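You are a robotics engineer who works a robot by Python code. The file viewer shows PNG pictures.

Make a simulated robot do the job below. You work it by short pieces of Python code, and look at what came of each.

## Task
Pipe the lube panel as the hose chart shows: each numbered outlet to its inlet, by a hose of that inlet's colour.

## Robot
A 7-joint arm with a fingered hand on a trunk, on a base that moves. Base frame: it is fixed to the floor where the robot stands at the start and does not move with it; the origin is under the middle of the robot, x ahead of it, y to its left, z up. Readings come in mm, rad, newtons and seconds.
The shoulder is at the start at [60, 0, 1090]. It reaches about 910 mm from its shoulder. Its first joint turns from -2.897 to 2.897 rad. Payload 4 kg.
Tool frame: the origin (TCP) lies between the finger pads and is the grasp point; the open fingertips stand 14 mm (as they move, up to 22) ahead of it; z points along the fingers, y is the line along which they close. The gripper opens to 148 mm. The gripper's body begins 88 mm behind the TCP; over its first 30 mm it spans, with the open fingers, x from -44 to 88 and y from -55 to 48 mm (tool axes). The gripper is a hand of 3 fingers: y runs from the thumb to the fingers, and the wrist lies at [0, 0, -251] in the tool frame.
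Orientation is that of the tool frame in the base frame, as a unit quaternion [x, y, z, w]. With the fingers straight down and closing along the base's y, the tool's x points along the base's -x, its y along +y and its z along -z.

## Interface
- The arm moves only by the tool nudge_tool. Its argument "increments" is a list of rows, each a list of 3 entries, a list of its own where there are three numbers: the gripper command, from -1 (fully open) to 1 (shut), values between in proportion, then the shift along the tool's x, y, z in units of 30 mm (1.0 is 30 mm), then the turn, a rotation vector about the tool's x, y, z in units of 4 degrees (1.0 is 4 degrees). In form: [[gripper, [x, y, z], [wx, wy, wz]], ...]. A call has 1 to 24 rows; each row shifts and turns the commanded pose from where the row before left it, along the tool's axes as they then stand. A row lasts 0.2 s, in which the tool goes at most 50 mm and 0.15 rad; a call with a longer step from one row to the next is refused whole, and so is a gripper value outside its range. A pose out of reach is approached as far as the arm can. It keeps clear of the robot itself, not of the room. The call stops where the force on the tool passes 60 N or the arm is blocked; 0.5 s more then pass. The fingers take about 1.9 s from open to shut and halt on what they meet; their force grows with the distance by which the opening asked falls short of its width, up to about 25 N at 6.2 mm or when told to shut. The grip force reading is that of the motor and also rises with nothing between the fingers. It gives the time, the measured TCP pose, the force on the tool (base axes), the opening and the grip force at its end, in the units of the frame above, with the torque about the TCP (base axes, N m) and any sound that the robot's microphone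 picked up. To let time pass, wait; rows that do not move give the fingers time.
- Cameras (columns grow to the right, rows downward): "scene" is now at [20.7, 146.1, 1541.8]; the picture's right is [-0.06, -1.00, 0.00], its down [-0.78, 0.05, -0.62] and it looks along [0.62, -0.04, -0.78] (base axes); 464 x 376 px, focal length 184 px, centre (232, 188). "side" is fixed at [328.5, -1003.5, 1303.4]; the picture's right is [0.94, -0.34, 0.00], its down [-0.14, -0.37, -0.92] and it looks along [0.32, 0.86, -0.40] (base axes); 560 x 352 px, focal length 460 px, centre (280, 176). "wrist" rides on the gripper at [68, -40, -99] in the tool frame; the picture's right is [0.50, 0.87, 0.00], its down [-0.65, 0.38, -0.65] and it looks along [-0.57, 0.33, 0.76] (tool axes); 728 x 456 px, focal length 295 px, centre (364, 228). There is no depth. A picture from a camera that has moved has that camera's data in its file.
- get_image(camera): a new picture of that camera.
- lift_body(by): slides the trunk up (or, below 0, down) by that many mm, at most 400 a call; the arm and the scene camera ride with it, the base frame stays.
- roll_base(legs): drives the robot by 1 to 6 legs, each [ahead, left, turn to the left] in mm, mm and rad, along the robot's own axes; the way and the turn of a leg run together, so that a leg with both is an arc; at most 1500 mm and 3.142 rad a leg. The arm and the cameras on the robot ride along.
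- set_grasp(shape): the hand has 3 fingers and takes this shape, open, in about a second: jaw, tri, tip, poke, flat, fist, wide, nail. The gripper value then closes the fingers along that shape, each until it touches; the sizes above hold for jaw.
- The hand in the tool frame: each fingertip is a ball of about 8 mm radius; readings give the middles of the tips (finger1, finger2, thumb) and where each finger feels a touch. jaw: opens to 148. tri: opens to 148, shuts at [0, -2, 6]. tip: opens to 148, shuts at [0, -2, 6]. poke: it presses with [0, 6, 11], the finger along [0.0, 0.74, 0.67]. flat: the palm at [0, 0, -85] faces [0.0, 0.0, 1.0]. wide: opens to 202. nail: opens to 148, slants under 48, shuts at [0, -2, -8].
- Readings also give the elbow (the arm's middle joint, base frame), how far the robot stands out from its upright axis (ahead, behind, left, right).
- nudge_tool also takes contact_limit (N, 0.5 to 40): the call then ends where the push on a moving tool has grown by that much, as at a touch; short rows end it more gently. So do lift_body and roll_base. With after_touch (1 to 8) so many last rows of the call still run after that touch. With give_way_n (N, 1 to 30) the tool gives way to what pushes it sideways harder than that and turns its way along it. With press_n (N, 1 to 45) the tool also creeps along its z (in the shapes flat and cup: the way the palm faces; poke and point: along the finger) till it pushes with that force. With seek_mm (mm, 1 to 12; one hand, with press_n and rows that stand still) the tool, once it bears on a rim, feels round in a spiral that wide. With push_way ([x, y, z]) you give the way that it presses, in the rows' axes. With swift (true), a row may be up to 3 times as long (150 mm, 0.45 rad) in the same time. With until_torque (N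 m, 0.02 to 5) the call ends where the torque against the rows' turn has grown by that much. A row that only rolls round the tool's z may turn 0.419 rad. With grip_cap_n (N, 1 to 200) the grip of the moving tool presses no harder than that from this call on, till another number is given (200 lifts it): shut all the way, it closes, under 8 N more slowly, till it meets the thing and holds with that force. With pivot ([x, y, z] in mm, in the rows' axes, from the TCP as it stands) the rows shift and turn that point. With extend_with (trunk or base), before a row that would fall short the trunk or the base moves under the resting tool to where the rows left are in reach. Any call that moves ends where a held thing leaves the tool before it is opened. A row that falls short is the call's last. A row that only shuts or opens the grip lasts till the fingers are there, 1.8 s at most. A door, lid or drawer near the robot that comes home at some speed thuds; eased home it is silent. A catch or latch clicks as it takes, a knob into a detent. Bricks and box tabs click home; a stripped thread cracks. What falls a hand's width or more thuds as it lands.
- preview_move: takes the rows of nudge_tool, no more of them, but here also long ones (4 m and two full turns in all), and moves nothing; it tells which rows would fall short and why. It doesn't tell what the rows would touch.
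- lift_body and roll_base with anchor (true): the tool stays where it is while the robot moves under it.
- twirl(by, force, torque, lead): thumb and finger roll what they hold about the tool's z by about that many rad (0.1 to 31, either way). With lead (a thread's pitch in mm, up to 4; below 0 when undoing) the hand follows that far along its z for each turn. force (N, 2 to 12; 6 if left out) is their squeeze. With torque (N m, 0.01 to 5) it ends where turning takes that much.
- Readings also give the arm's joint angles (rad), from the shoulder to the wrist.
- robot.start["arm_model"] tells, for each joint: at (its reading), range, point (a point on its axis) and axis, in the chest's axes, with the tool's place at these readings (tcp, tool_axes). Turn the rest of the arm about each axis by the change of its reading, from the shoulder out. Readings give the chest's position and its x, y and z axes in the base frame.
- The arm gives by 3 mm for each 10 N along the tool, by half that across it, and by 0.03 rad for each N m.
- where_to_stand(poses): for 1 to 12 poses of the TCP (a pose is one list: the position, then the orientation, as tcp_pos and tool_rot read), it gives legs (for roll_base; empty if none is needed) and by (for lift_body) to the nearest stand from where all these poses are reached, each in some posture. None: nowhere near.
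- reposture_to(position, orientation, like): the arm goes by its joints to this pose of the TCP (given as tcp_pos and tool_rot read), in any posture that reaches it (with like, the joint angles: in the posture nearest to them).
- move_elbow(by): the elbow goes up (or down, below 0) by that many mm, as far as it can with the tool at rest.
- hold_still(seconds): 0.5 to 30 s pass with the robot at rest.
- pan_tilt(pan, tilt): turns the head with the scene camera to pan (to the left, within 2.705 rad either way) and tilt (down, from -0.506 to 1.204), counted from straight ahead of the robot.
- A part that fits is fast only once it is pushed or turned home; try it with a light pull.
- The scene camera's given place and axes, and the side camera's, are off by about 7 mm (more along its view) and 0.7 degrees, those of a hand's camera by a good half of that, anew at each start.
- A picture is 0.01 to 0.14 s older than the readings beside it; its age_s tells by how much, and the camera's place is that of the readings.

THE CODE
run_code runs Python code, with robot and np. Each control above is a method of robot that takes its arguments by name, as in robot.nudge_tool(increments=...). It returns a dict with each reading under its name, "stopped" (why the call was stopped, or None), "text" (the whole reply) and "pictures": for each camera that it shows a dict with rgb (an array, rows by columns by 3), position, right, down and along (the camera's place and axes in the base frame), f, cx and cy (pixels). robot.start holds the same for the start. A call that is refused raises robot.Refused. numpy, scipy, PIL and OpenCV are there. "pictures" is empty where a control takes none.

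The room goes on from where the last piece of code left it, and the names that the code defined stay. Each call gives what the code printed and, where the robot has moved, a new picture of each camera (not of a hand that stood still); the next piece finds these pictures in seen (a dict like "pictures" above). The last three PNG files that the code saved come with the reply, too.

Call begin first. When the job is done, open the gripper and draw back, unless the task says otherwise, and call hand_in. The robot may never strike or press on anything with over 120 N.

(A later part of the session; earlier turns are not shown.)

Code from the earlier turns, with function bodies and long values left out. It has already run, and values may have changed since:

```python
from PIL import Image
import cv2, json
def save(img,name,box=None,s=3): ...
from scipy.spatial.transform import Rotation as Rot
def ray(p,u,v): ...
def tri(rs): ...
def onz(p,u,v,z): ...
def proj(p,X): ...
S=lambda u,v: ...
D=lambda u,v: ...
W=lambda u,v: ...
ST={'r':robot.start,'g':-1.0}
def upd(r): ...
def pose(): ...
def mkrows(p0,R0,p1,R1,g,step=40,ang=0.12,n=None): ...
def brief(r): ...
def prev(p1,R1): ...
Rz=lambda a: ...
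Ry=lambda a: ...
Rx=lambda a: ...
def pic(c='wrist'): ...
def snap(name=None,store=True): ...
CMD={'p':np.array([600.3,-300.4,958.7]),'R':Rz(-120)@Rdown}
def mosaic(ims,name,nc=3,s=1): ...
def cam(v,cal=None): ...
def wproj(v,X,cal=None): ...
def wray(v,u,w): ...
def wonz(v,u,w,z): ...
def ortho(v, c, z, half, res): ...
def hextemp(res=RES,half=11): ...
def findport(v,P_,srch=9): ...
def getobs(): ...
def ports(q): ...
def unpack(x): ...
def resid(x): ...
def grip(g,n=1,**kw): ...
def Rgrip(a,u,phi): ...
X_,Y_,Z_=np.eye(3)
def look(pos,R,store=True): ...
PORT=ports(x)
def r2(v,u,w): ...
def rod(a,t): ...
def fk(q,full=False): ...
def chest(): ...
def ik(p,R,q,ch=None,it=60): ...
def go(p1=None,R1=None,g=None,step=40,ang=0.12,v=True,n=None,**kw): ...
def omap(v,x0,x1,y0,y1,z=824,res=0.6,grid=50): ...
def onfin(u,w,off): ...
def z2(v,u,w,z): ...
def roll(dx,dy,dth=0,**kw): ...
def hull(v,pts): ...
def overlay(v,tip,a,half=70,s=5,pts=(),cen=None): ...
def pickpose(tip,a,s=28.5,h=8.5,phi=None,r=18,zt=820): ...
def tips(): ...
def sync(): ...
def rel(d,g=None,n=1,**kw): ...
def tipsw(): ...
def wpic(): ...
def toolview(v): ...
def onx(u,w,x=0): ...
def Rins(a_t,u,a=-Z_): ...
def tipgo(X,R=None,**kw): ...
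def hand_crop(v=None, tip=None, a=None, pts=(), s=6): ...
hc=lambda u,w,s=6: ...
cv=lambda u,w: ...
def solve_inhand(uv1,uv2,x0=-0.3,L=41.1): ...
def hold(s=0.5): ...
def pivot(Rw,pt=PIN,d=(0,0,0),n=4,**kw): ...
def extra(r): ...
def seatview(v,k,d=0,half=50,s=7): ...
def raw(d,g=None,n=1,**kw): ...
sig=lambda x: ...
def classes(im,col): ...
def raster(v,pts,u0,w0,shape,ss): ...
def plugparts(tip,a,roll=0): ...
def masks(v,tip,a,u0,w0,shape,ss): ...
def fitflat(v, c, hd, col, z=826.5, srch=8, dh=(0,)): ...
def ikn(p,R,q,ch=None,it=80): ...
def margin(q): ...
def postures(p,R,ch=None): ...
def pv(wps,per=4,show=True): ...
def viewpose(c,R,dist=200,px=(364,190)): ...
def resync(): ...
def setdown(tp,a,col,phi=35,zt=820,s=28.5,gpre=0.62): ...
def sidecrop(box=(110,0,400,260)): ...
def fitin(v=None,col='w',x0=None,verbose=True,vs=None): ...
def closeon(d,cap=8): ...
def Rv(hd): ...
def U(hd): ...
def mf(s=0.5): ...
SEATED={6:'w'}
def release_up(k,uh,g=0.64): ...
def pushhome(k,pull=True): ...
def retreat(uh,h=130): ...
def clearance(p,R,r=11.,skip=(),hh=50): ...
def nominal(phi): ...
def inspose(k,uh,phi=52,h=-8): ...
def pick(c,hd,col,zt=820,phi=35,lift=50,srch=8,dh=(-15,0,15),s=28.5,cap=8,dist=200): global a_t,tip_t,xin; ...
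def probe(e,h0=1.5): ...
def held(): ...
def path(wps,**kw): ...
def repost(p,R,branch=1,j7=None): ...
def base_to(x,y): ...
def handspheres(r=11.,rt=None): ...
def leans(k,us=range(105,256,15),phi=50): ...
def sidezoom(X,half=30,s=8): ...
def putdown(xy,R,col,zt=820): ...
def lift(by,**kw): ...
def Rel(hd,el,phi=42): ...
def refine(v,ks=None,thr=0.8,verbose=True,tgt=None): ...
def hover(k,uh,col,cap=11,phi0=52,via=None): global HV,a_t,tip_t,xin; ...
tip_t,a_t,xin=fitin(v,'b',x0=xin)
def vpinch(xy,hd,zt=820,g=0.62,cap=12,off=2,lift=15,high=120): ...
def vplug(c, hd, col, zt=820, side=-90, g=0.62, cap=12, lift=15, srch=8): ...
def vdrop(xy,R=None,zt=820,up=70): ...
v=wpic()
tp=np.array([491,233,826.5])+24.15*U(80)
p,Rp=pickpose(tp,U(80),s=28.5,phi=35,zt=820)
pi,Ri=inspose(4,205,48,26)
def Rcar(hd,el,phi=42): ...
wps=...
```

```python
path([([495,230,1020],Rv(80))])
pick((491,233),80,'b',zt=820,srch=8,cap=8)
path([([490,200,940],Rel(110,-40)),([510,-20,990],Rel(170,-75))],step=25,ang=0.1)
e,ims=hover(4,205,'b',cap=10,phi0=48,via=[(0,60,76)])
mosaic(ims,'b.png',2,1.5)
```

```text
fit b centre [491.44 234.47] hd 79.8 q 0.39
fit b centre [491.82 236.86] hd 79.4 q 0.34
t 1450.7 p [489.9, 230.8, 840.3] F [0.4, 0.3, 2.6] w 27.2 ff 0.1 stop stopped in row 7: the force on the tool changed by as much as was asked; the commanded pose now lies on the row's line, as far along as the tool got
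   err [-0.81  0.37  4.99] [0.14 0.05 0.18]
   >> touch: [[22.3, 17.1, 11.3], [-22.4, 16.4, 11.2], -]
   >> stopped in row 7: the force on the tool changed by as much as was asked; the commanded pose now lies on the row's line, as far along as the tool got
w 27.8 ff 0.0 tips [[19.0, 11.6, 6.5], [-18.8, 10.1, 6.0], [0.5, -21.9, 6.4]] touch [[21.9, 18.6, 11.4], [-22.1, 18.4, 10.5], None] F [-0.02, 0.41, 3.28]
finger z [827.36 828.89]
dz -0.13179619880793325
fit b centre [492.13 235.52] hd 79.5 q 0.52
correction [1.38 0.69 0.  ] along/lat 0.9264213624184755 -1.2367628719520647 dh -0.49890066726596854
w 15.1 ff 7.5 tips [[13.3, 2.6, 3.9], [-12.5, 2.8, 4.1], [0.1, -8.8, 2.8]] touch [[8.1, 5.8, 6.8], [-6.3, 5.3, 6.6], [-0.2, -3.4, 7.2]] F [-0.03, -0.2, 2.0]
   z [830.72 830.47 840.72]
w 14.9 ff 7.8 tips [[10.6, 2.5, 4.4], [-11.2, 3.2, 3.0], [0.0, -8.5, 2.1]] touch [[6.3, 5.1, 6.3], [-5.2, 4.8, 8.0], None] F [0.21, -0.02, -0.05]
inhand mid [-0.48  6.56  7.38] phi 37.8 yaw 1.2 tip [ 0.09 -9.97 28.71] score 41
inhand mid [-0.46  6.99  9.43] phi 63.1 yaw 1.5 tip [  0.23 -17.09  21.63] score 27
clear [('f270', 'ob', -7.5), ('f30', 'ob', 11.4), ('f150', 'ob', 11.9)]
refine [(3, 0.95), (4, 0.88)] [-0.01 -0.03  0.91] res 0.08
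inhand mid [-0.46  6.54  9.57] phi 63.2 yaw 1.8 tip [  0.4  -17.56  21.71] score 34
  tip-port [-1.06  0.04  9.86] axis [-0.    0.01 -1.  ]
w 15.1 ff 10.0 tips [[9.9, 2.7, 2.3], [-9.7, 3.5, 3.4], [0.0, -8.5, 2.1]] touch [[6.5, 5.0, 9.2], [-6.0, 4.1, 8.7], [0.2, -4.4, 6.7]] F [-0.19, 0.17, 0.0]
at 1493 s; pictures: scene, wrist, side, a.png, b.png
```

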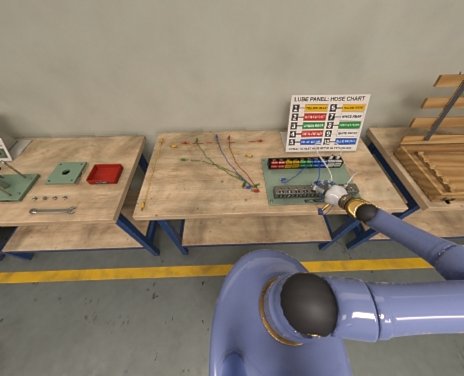

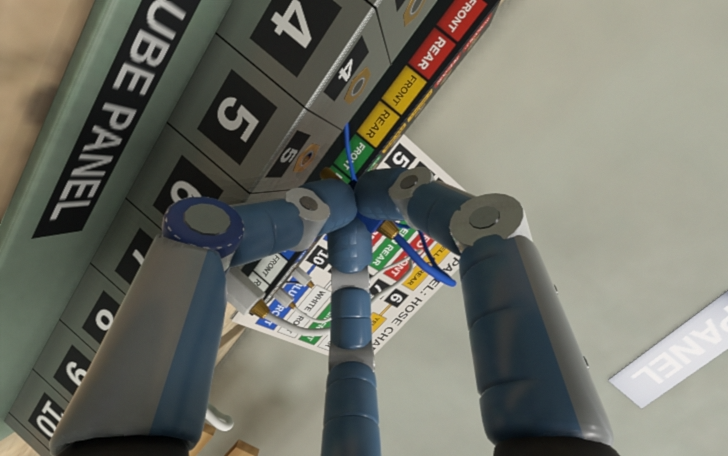

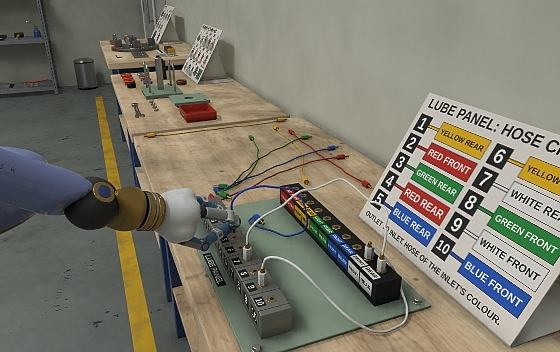

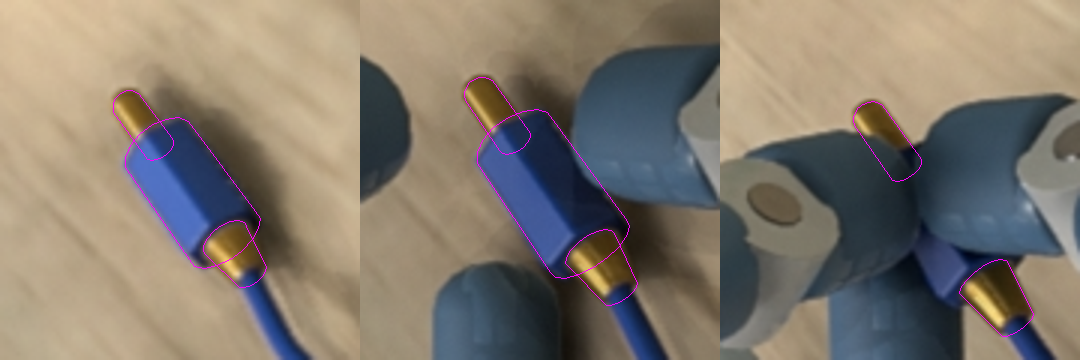

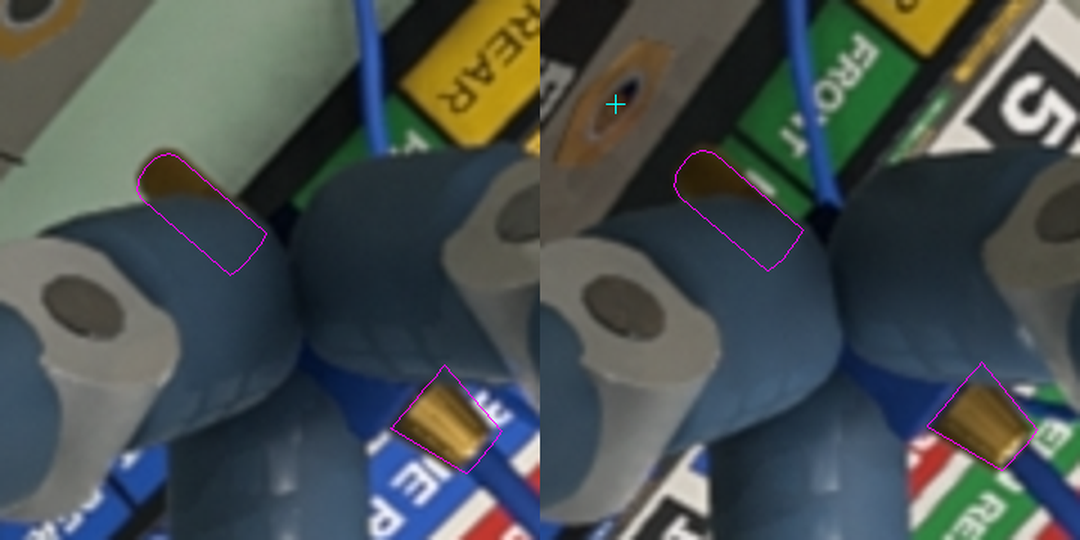

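```python
def probe2(k,uh,col,e,tilt=5,hmin=-3.4):
    global tip_t,a_t,xin
    u=U(uh);w=np.cross(u,Z_)
    pivot(Rot.from_rotvec(w*np.radians(tilt)).as_matrix(),pt=tip_t,d=(-e[0],-e[1],4.5-e[2]),n=3);hold()
    v=refine(wpic(),tgt=k);tip_t,a_t,xin=fitin(v,col,x0=xin);e=v['t']+v['R']@tip_t-PORT[k];print(' e',e,v['R']@a_t)
    ims=[hand_crop(v,tip_t,a_t,[PORT[k]],s=4)]
    raw([-e[0]*0.7,-e[1]*0.7,1.5-e[2]],n=2);h=1.5;F0=mf(0.6);out=[]
    while h>hmin:
        raw([0,0,-1]);h-=1;F=mf()-F0;out.append((h,round(F[2],1)))
        if F[2]>2.4:break
    print(out,F);tips();v=wpic();tt,aa,xx=fitin(v,col,x0=xin)
    ims+=[hand_crop(v,tt,aa,[PORT[k]],s=4),cv2.resize(sidezoom(PORT[k]+[0,0,15],half=30,s=8),(480,480))]
    return h,F0,ims
h,F0,ims=probe2(4,205,'b',e);mosaic(ims,'a.png',3)
```

```text
refine [(3, 0.96), (4, 0.84)] [ 0.25  0.67 -0.36] res 0.05
inhand mid [-0.4   6.68  9.41] phi 63.1 yaw 1.9 tip [  0.49 -17.39  21.6 ] score 36
 e [ 0.73 -0.4   4.95] [-0.08 -0.03 -1.  ]
[(0.5, np.float64(-0.5)), (-0.5, np.float64(0.2)), (-1.5, np.float64(0.7)), (-2.5, np.float64(1.1)), (-3.5, np.float64(2.2))] [-0.59 -0.02  2.23]
w 15.1 ff 9.7 tips [[9.9, 2.7, 2.3], [-9.7, 3.5, 3.4], [0.0, -6.8, 2.0]] touch [[5.6, 4.6, 8.4], [-6.6, 4.0, 9.1], [-2.2, -5.0, 7.1]] F [-0.7, -0.15, 2.05]
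inhand mid [-0.46  7.29  9.39] phi 63.9 yaw 0.9 tip [ -0.03 -16.96  21.25] score 18
at 1501 s; pictures: scene, wrist, side, a.png
```

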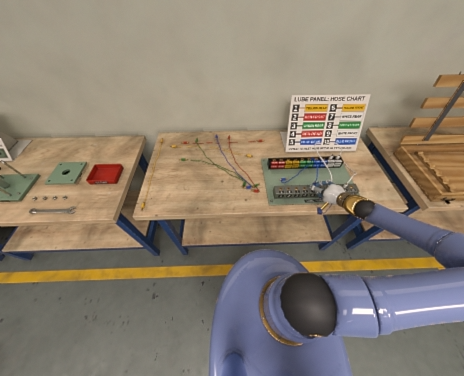

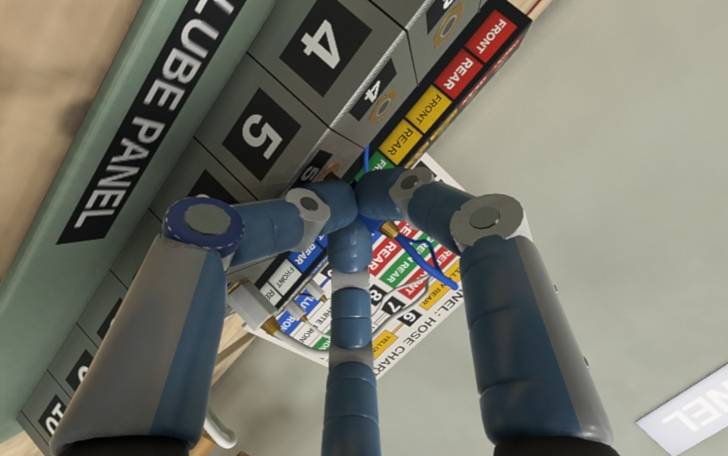

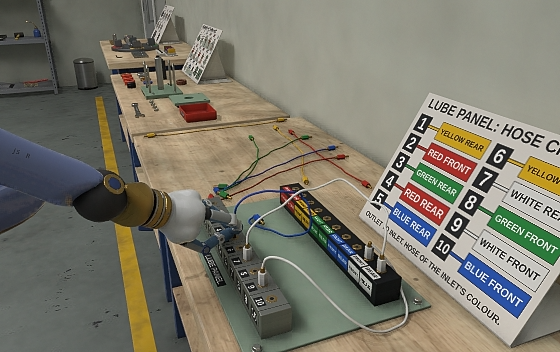

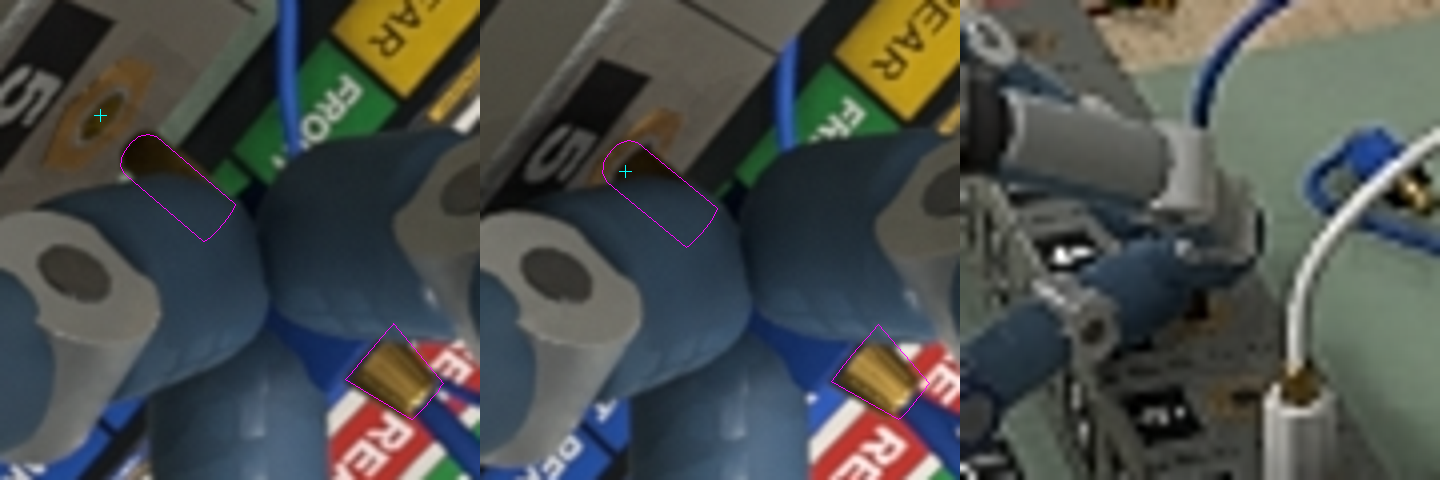

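```python
u=U(205);w=np.cross(u,Z_);PM=np.array([0,5.5,8.5]);ims=[]
for ang,d in ((6,u*1.8+[0,0,-1]),(6,u*0.5+[0,0,-1.2]),(4,[0,0,-1.2])):
    pivot(Rot.from_rotvec(w*np.radians(ang)).as_matrix(),pt=PM,d=d,n=2);F=mf()-F0;print(F);tips()
    v=refine(wpic(),verbose=False);tip_t,a_t,xin=fitin(v,'b',x0=xin);print('   e',v['t']+v['R']@tip_t-PORT[4],v['R']@a_t);ims.append(hand_crop(v,tip_t,a_t,[PORT[4]],s=4))
    if F[2]>5:break
mosaic(ims,'a.png',3)
```

```text
[1.09 0.85 2.64]
w 15.0 ff 9.7 tips [[9.9, 2.7, 2.3], [-9.7, 3.5, 3.4], [0.0, -6.8, 2.0]] touch [[5.5, 4.9, 9.0], [-5.9, 4.9, 9.4], None] F [0.98, 0.72, 2.46]
inhand mid [-0.45  8.24  8.86] phi 55.8 yaw -0.2 tip [ -0.56 -14.08  24.05] score 16
   e [-0.32 -0.73 -2.92] [-0.04 -0.06 -1.  ]
['stopped in row 2: the held thing left the tool; the commanded pose is now the measured one']
[ 0.31 -0.07  0.77]
w 15.1 ff 10.2 tips [[9.9, 2.7, 2.3], [-9.7, 3.5, 3.4], [0.0, -6.8, 2.0]] touch [[5.0, 5.2, 8.6], [-6.4, 4.3, 7.7], None] F [0.2, -0.2, 0.59]
inhand mid [-0.46  8.31  8.36] phi 51.4 yaw -0.4 tip [ -0.66 -12.8   25.19] score 19
   e [ 0.07 -0.52 -3.4 ] [-0.01 -0.05 -1.  ]
[1.11 0.58 3.43]
w 15.2 ff 9.8 tips [[10.3, 4.3, 2.9], [-11.1, 3.8, 2.9], [0.0, -6.8, 2.0]] touch [[6.2, 6.4, 8.8], [-5.9, 5.7, 9.5], None] F [1.0, 0.45, 3.25]
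inhand mid [-0.39  8.96  7.99] phi 47.5 yaw -0.6 tip [ -0.69 -10.93  26.25] score 30
   e [ 0.1  -0.33 -3.69] [-0.01 -0.06 -1.  ]
at 1509 s; pictures: scene, wrist, side, a.png
```

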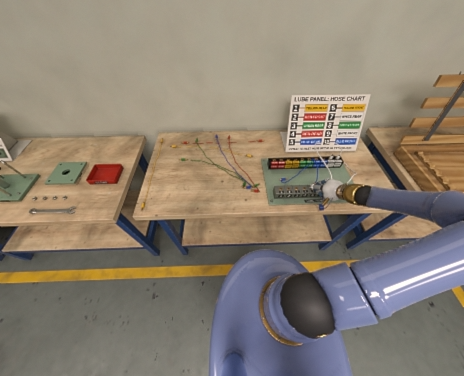

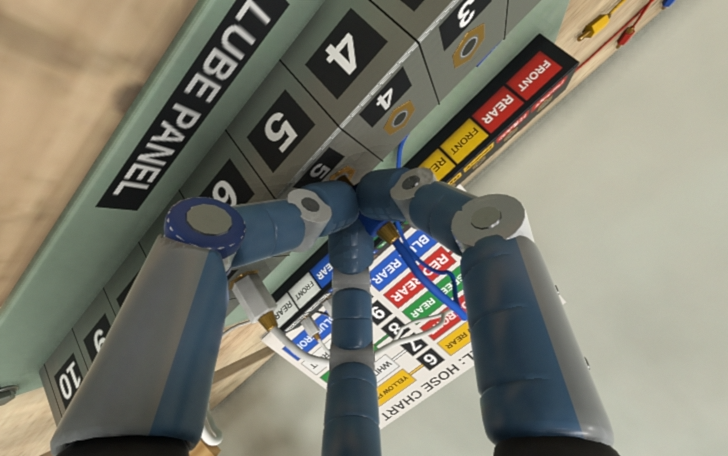

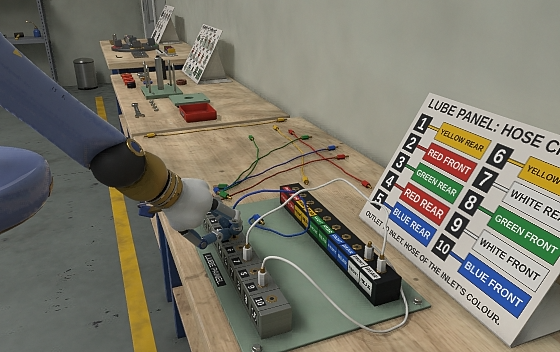

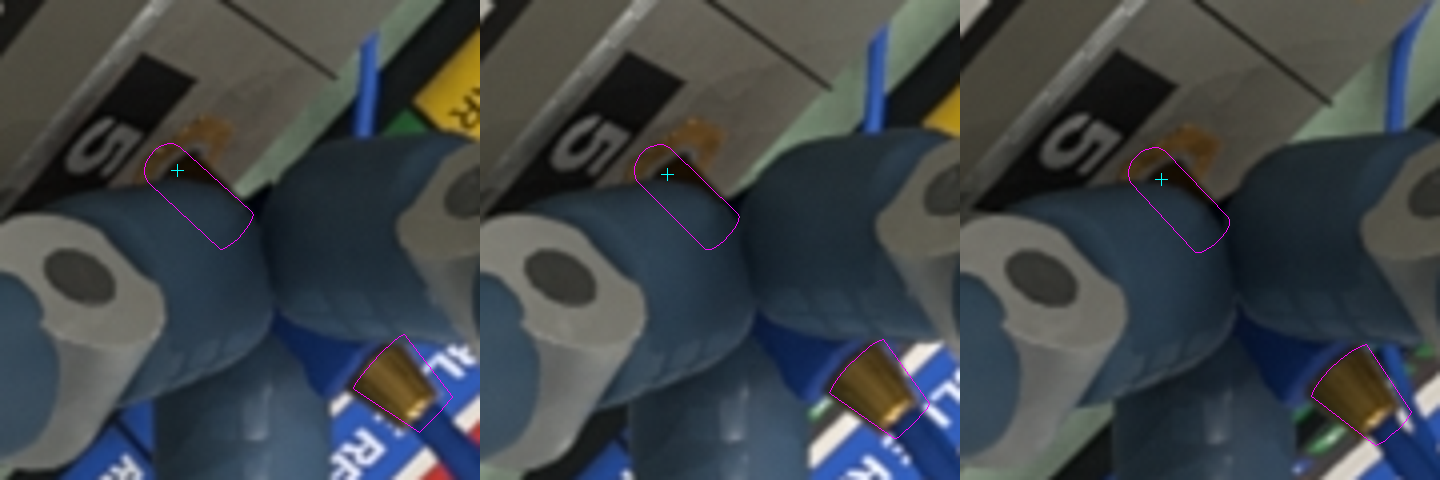

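```python
def pushon(F0,h=-4,Fmax=5.5,cap=16):
    grip(1,2,grip_cap_n=cap);out=[]
    while h>-12:
        r=raw([0,0,-1.3]);h-=1.3;F=mf()-F0;out.append((round(h,1),round(float(F[2]),1)))
        if extra(r):print(extra(r))
        if F[2]>Fmax or (r['stopped'] and not held()):break
    print('pushon',out,F);return h,F
raw([-0.3,-1.0,0]);h,F=pushon(F0)
v=refine(wpic(),verbose=False);tip_t,a_t,xin=fitin(v,'b',x0=xin);e=v['t']+v['R']@tip_t-PORT[4];print('   e',e,v['R']@a_t);ims=[hand_crop(v,tip_t,a_t,[PORT[4]],s=3)]
if e[2]<-6.5:
    release_up(4,200);ok,im2=pushhome(4);ims+=im2
    if ok: SEATED[4]='b'
mosaic(ims,'a.png',3)
```

```text
pushon [(-5.3, 2.9), (-6.6, 3.2), (-7.9, 4.7), (-9.2, 6.0)] [1.24 1.07 6.01]
inhand mid [-0.24  9.85  8.38] phi 33.8 yaw 2.2 tip [ 0.79 -5.15 30.81] score 25
   e [ 6.27  2.35 -5.92] [ 0.19  0.08 -0.98]
at 1516 s; pictures: scene, wrist, side, a.png
```

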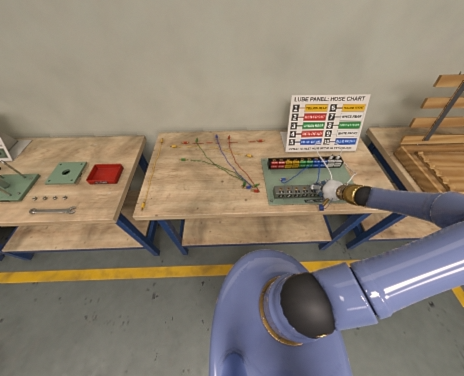

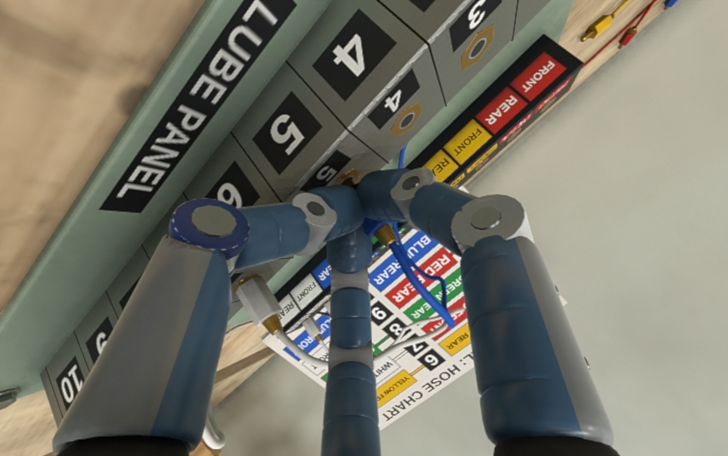

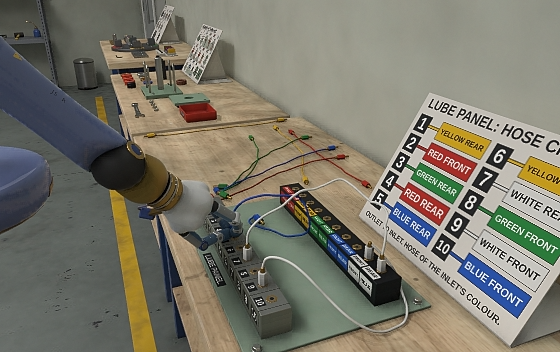

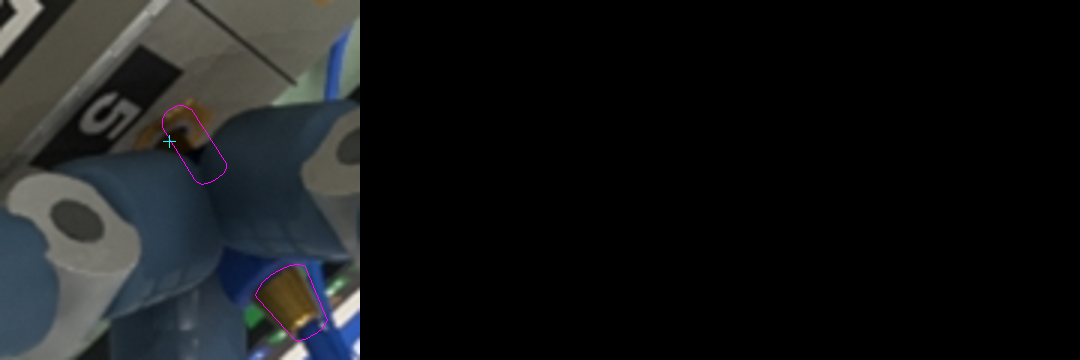

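```python
raw([0,0,-1.3]);print(mf()-F0)
release_up(4,200);v=refine(wpic());ims=[seatview(v,4,5,half=45,s=4),cv2.resize(sidezoom(PORT[4]+[0,0,15],half=30,s=6),(360,360))];mosaic(ims,'a.png',2)
```

```text
[0.97 1.36 7.72]
t 1521.7 p [493.9, -294.8, 901.6] F [-0.8, -0.4, 0.5] w 27.0 ff 0.2 stop None
   err [-2.74 -0.76 -4.7 ] [ 0.43  0.01 -0.17]
refine [(2, 0.97), (3, 0.98), (11, 0.96), (12, 0.88)] [-0.39 -0.12 -0.21] res 0.15
at 1524 s; pictures: scene, wrist, side, a.png
```

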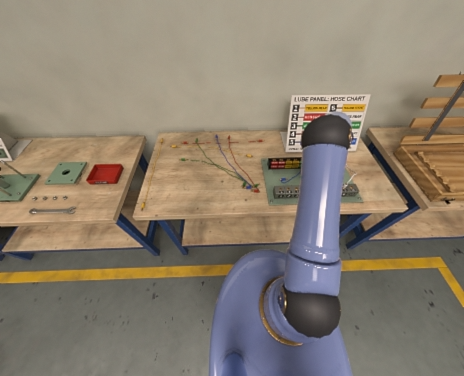

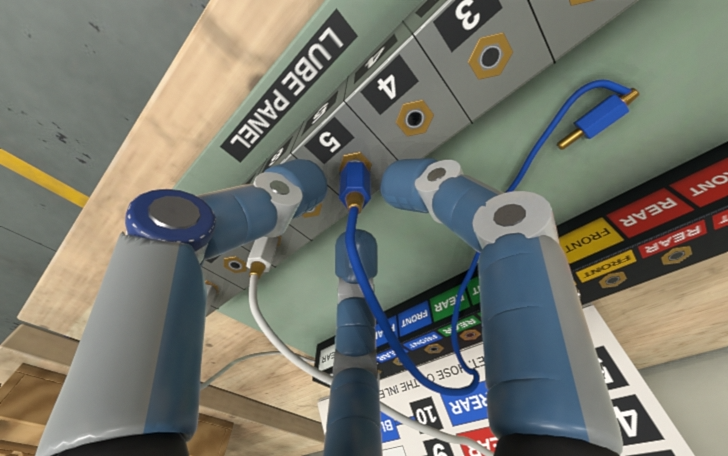

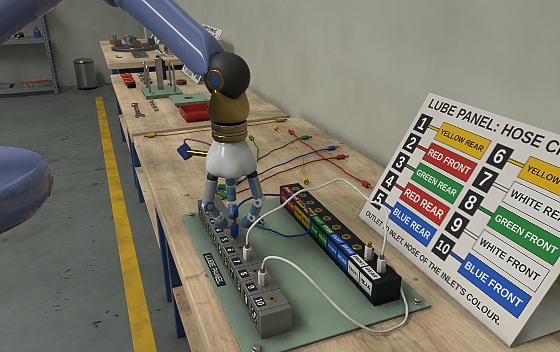

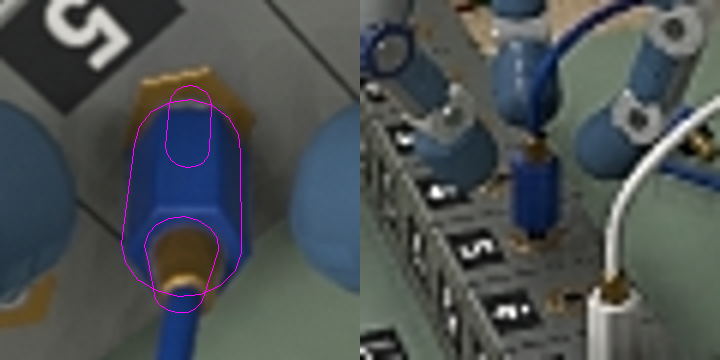

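```python
ok,ims=pushhome(4)
if ok: SEATED[4]='b'
retreat(200);hold();v=wpic()
mosaic(ims,'a.png',2)
path([([540,-130,1030],Rv(150))],g=0.0);hold();v=wpic()
save(omap(v,420,800,-500,-40,z=830,res=0.5),'b.png',None,1)
```

```text
refine [(2, 0.97), (3, 0.97), (11, 0.96), (12, 0.88)] [-0.39 -0.12 -0.21] res 0.15
w 7.9 ff 24.9 tips [[8.7, 4.6, 5.7], [-11.0, 5.5, 6.1], [-0.2, -10.7, 4.8]] touch [[4.5, 3.2, 7.2], [-7.4, 4.0, 6.0], [0.4, -6.5, 4.9]] F [0.14, 0.47, 0.19]
  push [0.06 1.38 2.54] -0.3 []
  push [0.36 0.44 4.88] -0.5 []
  push [0.08 1.49 7.47] -0.2 []
  push [-0.34  0.99  9.18] -0.7 []
  push [-0.71  0.95 10.9 ] -1.7 []
  push [-1.04  2.55 13.5 ] -3.7 []
  push [-0.46  1.25  9.41] -5.3 ['heard: snap']
  push [-0.55  1.06 12.65] -6.6 []
  push [-0.59  1.26 14.34] -6.7 []
  push [-0.66  1.21 16.45] -6.9 []
  pull [-1.41  2.06 -4.08] -4.6
refine [(2, 0.96), (3, 0.96), (7, 0.81), (11, 0.95), (12, 0.89)] [0.35 0.59 0.1 ] res 0.38
SNAP
at 1550 s; pictures: scene, wrist, side, a.png, b.png
```

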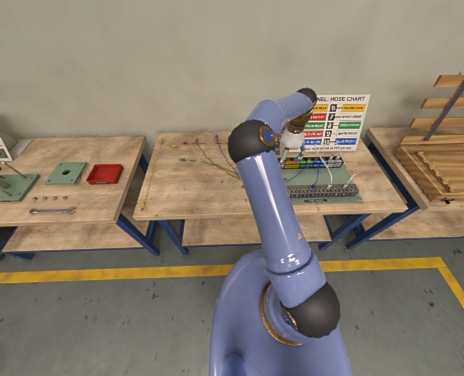

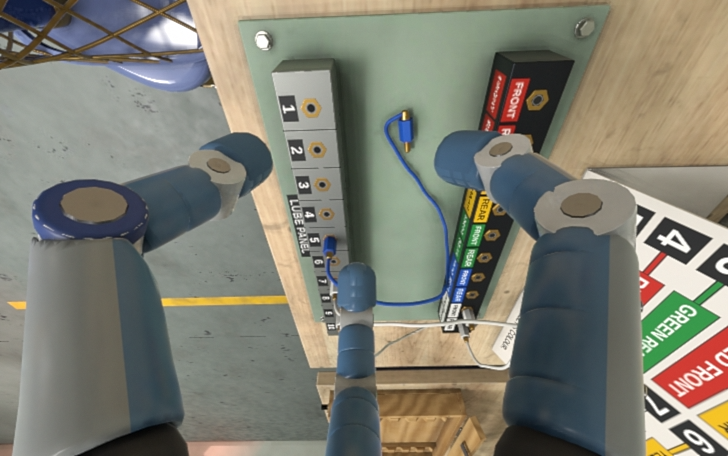

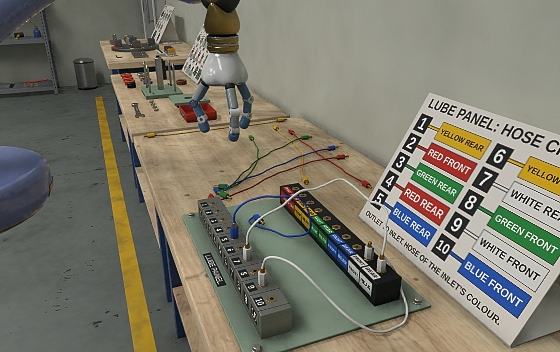

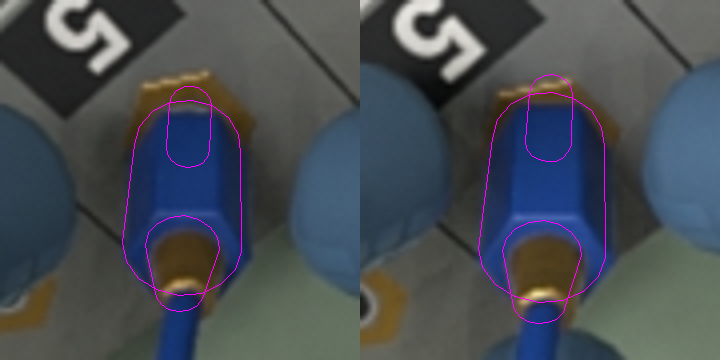

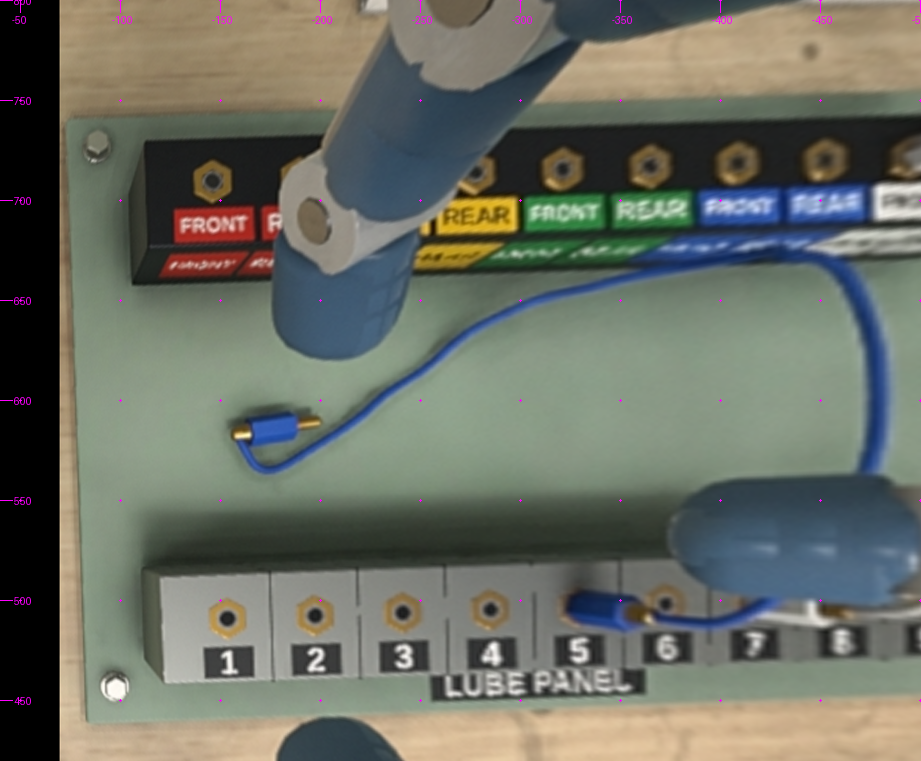

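```python
SEATED[4]='b'
ims=vpinch((601,-235),215,zt=826,g=0.6,cap=12,off=0,lift=25,high=170);mosaic(ims,'a.png',2)
```

```text
t 1558.1 p [599.6, -233.8, 841.6] F [0.5, 0.6, 1.1] w 29.6 ff 0.0 stop stopped in row 12: the force on the tool changed by as much as was asked; the commanded pose now lies on the row's line, as far along as the tool got
   err [-1.4  1.2  7.6] [ 0.1  -0.05  0.13]
   >> touch: [-, [-18.3, 10.5, 14.8], [0.0, -24.7, 15.7]]
   >> stopped in row 12: the force on the tool changed by as much as was asked; the commanded pose now lies on the row's line, as far along as the tool got
down [835.24 836.1  836.16]
w 0.0 ff 11.9 tips [[5.3, 3.1, 8.2], [-4.0, 4.0, 8.0], [-0.3, -2.3, 6.7]] touch None F [0.04, 0.33, 1.7]
w 0.0 ff 12.3 tips [[4.9, 2.4, 6.7], [-3.7, 3.1, 7.2], [-0.3, -3.9, 6.1]] touch None F [0.23, -0.26, -0.58]
at 1564 s; pictures: scene, wrist, side, a.png
```

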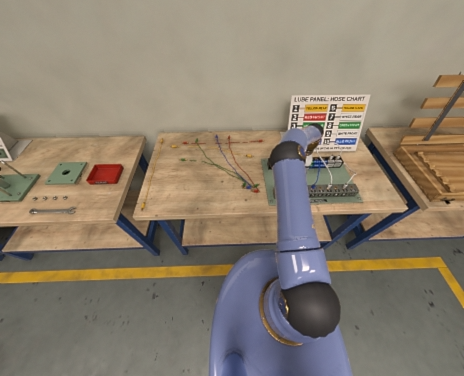

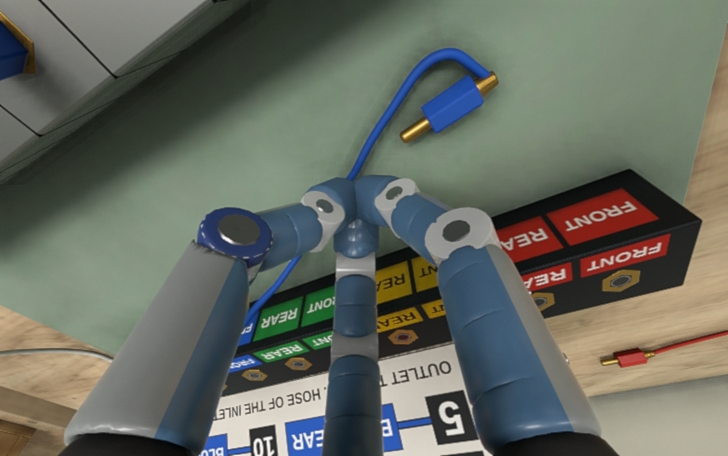

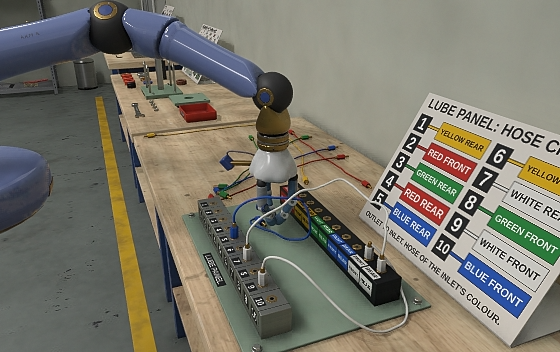

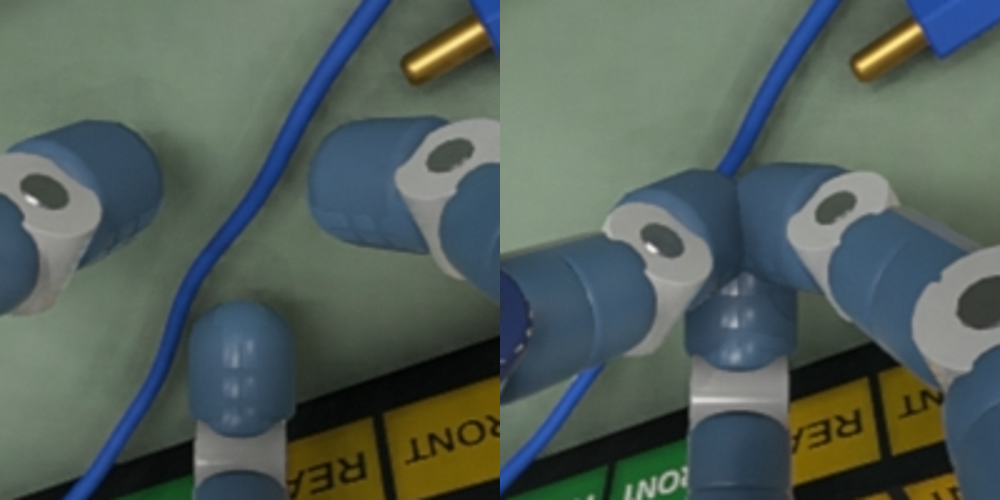

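```python
def vpinch(xy,hd,zt=820,g=0.6,cap=12,off=0,lift=25,high=120,press=3.0):
    R=Rv(hd);p=np.array([xy[0],xy[1],0.])-U(hd)*off
    if high: path([(p+[0,0,zt+high],R)],g=g)
    path([(p+[0,0,zt+28],R)],step=20,g=g);grip(g,2);resync();v0=wpic();F0=mf()
    r=go(p+[0,0,zt+8],R,v=False,step=1.5,contact_limit=3);hold();sync()
    for i in range(5):
        F=mf()-F0
        if F[2]>press:break
        raw([0,0,-0.7])
    print('down',tipsw()[:,2],F)
    grip(1,6,grip_cap_n=cap);tips();raw([0,0,lift],n=3);hold();tips();v1=wpic()
    return [np.array(Image.fromarray(v['rgb']).crop((260,110,460,310)).resize((500,500),Image.BICUBIC)) for v in(v0,v1)]
grip(0.6,3)
ims=vpinch((601,-235),215,zt=826,high=0);mosaic(ims,'a.png',2)
```

```text
t 1572.3 p [601.8, -235.5, 842.0] F [-0.1, -0.3, 0.7] w 29.4 ff 0.0 stop stopped in row 11: the force on the tool changed by as much as was asked; the commanded pose now lies on the row's line, as far along as the tool got
   err [ 0.8 -0.5  8. ] [ 0.1  -0.05  0.13]
   >> touch: [-, -, [0.0, -23.5, 14.6]]
   >> stopped in row 11: the force on the tool changed by as much as was asked; the commanded pose now lies on the row's line, as far along as the tool got
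down [835.64 835.9  836.36] [-0.25 -0.23  4.27]
w 0.2 ff 6.3 tips [[9.9, 4.4, 7.8], [-7.9, 4.4, 8.4], [0.5, -6.5, 7.5]] touch [[9.1, 3.9, 17.5], [-8.0, 4.5, 17.4], None] F [-0.26, -0.19, 5.7]
w 0.2 ff 12.3 tips [[6.0, 3.6, 6.5], [-4.2, 4.4, 5.9], [-0.4, -1.3, 6.0]] touch None F [0.0, 0.07, -0.43]
at 1580 s; pictures: scene, wrist, side, a.png
```

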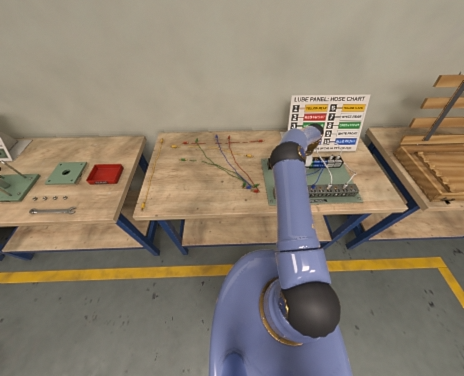

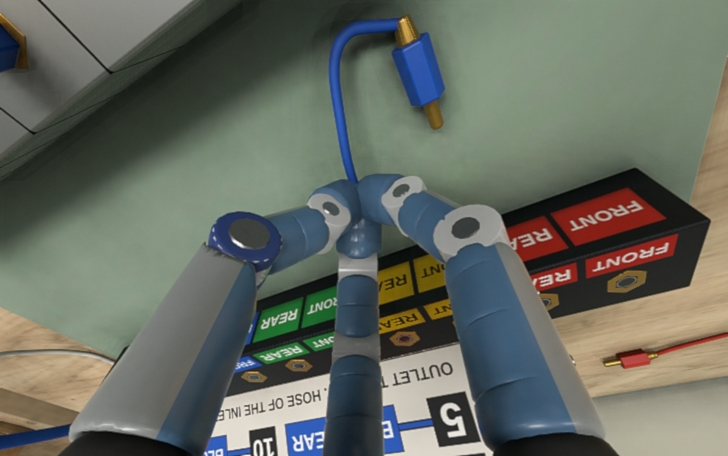

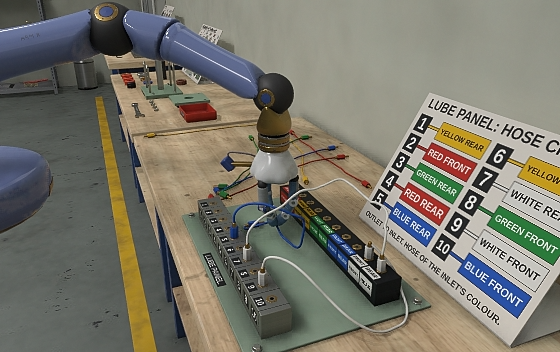

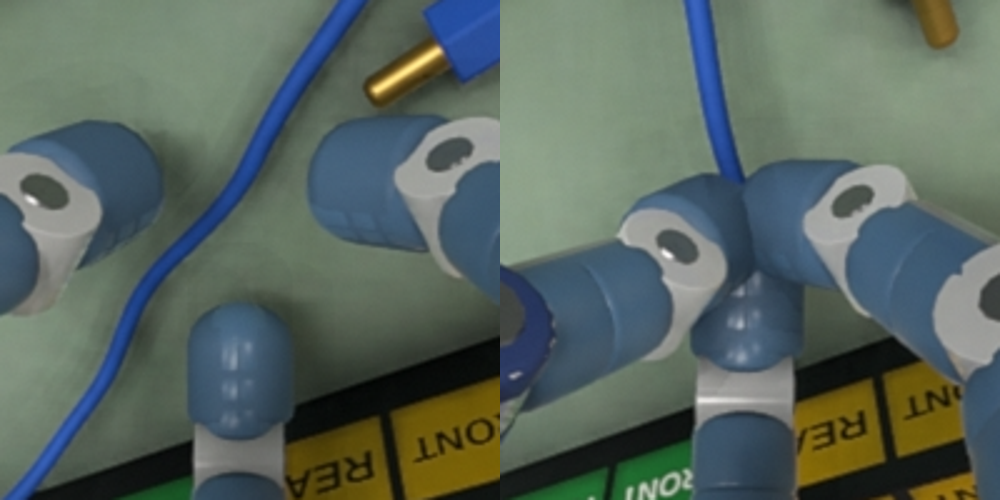

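```python
R=CMD['R'].copy();ims=[]
wps=[([600,-215,940],R),([570,-120,1000],Rv(195)),([500,-10,990],Rv(170))]
pv(wps)
for p_,R_ in wps:
    r=go(p_,R_,v=False,step=12,contact_limit=3);print(mf(0.5),r['stopped']);ims.append(sidecrop((130,60,420,300)))
    if r['stopped']:break
mosaic(ims,'a.png',3,2)
```

```text
PV: every row is in reach
fingertips at the last pose, as now bent (base frame): [[505.0, -4.0, 983.0], [504.0, -14.0, 983.0], [498.0, -9.0, 983.0]]
[-0.02 -0.02 -0.08] None
[ 0.14  0.02 -0.02] None
[-0.16 -0.1  -0.37] None
at 1599 s; pictures: scene, wrist, side, a.png
```

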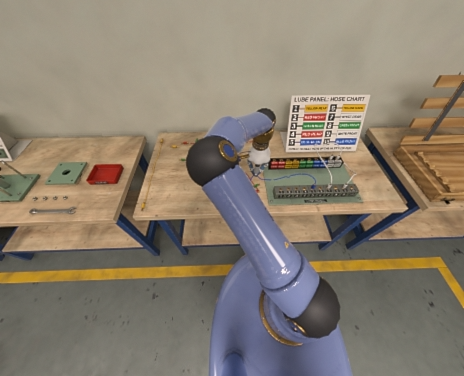

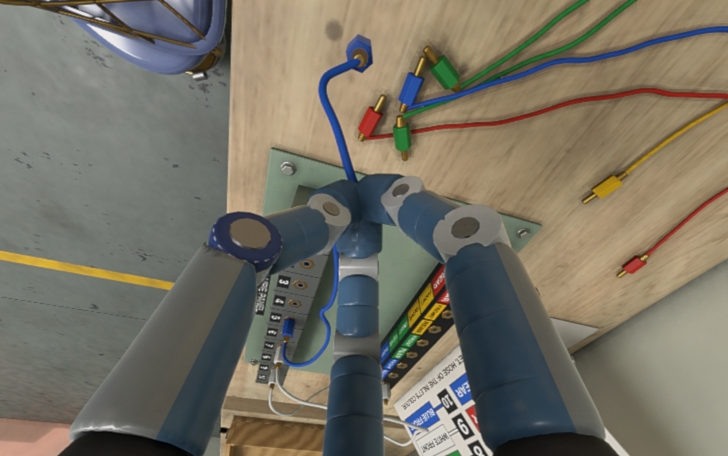

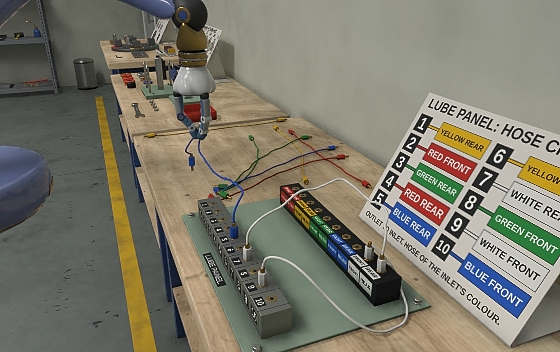

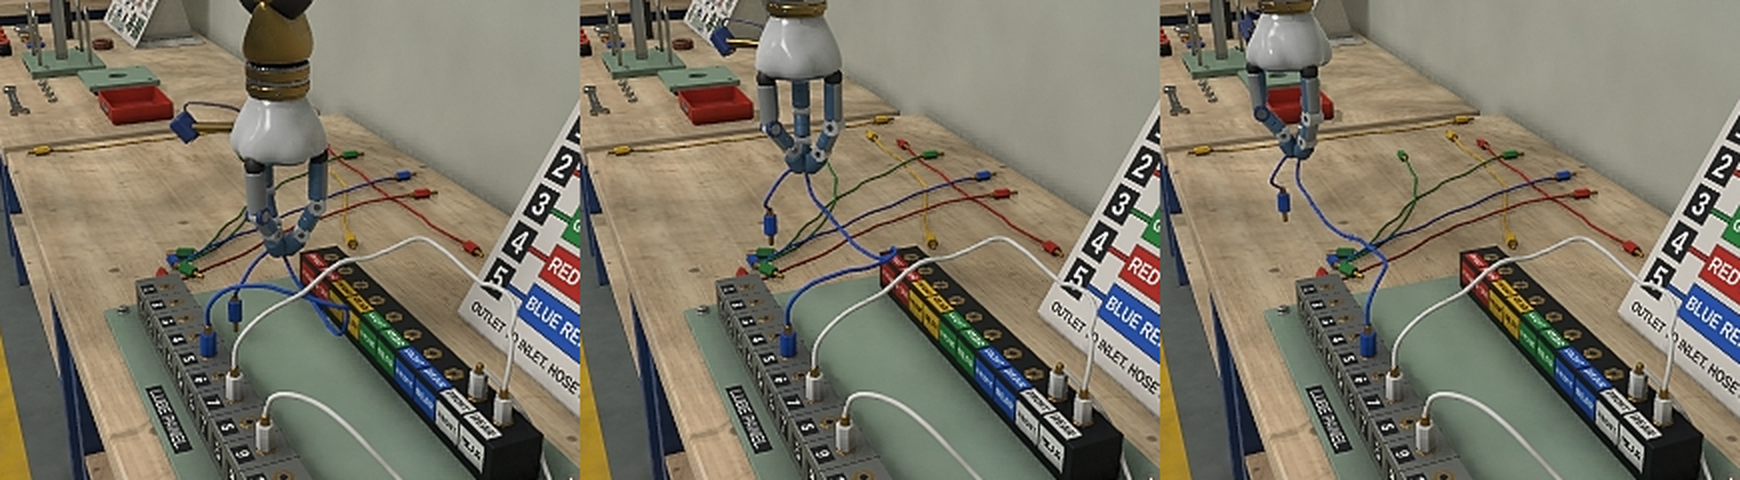

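```python
R=Rv(150)
path([([490,25,950],R),([485,35,915],R),([478,10,880],R),([475,0,850],R)],step=8)
r=go([475,0,838],R,v=False,step=2,contact_limit=3);hold();grip(0.6,3);hold();sync()
go(CMD['p']+[0,0,40],v=False,step=10);path([([470,70,990],R)],g=0.2);hold();v=wpic()
save(omap(v,380,640,-200,160,z=824,res=0.4),'a.png',None,1)
```

```text
t 1608.5 p [475.8, -0.7, 838.6] F [-0.1, 0.7, 1.7] w 0.2 ff 12.1 stop stopped in row 6: the force on the tool changed by as much as was asked; the commanded pose now lies on the row's line, as far along as the tool got
   err [ 0.8 -0.7  0.6] [-0.11  0.2   0.  ]
   >> stopped in row 6: the force on the tool changed by as much as was asked; the commanded pose now lies on the row's line, as far along as the tool got
t 1613.5 p [470.5, 63.4, 976.6] F [-0.1, -0.6, -1.0] w 59.1 ff 0.1 stop None
   err [  0.5  -6.6 -13.4] [-0.2  -0.11  0.1 ]
   >> out of reach, approached as far as the arm can: row 4 (row 4: joint 7 at its end (1 is at the shoulder); short by 17.0 mm and 0.0 rad)
Traceback (most recent call last):
  File "code134", line 5, in <module>
    go(CMD['p']+[0,0,40],v=False,step=10);path([([470,70,990],R)],g=0.2);hold();v=wpic()
                                          ~~~~^^^^^^^^^^^^^^^^^^^^^^^^^^
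  File "code60", line 10, in path
    if r['bad'] and (r['stopped'] or 'short' in r['text']): raise RuntimeError('path stopped')
                                                            ^^^^^^^^^^^^^^^^^^^^^^^^^^^^^^^^^^
RuntimeError: path stopped
at 1614 s; pictures: scene, wrist, side
```

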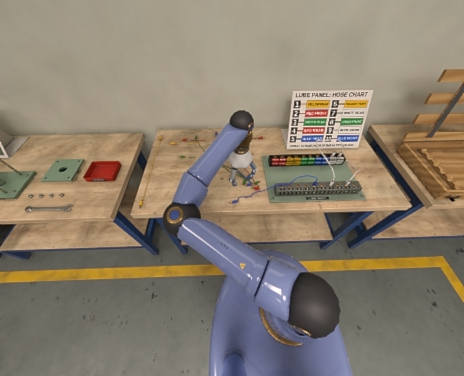

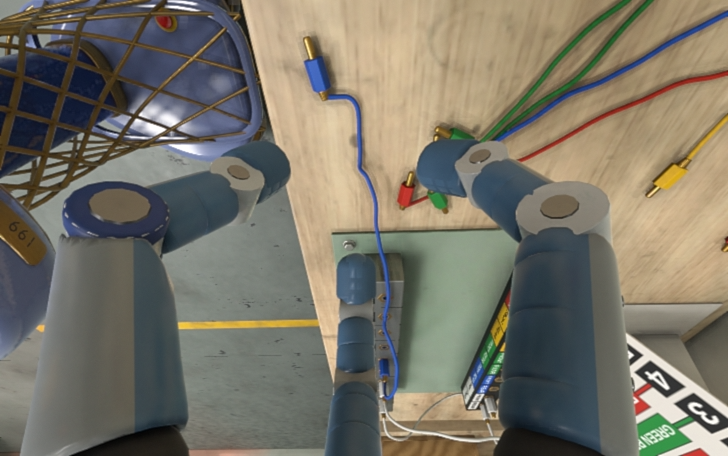

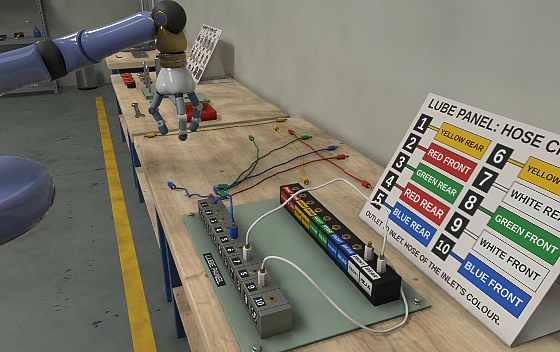

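```python
print(ST['r']['joint angles'],ST['r']['chest position'])
go(CMD['p']+[0,-10,60],v=False)
print([np.round(q,2) for q in postures([480,90,1060],Rv(160))])
repost([480,90,1060],Rv(160));path([([470,100,990],Rv(160))]);hold();v=wpic()
save(omap(v,380,640,-200,160,z=824,res=0.4),'a.png',None,1)
```

```text
[-1.096, 1.583, -1.876, 1.745, -1.614, -1.869, 3.009] [-42.6, -62.0, 1123.0]
[array([-0.38,  0.45, -0.09,  1.57,  0.04,  1.12,  0.63]), array([-0.62,  0.48, -0.42,  1.57,  0.21,  1.14,  0.5 ]), array([ 0.47,  0.81,  1.26,  1.57,  2.36, -1.35, -1.9 ])]
repost [-0.38  0.45 -0.09  1.57  0.04  1.12  0.63] [-0.384, 0.452, -0.091, 1.571, 0.042, 1.119, 0.634] None
at 1621 s; pictures: scene, wrist, side, a.png
```

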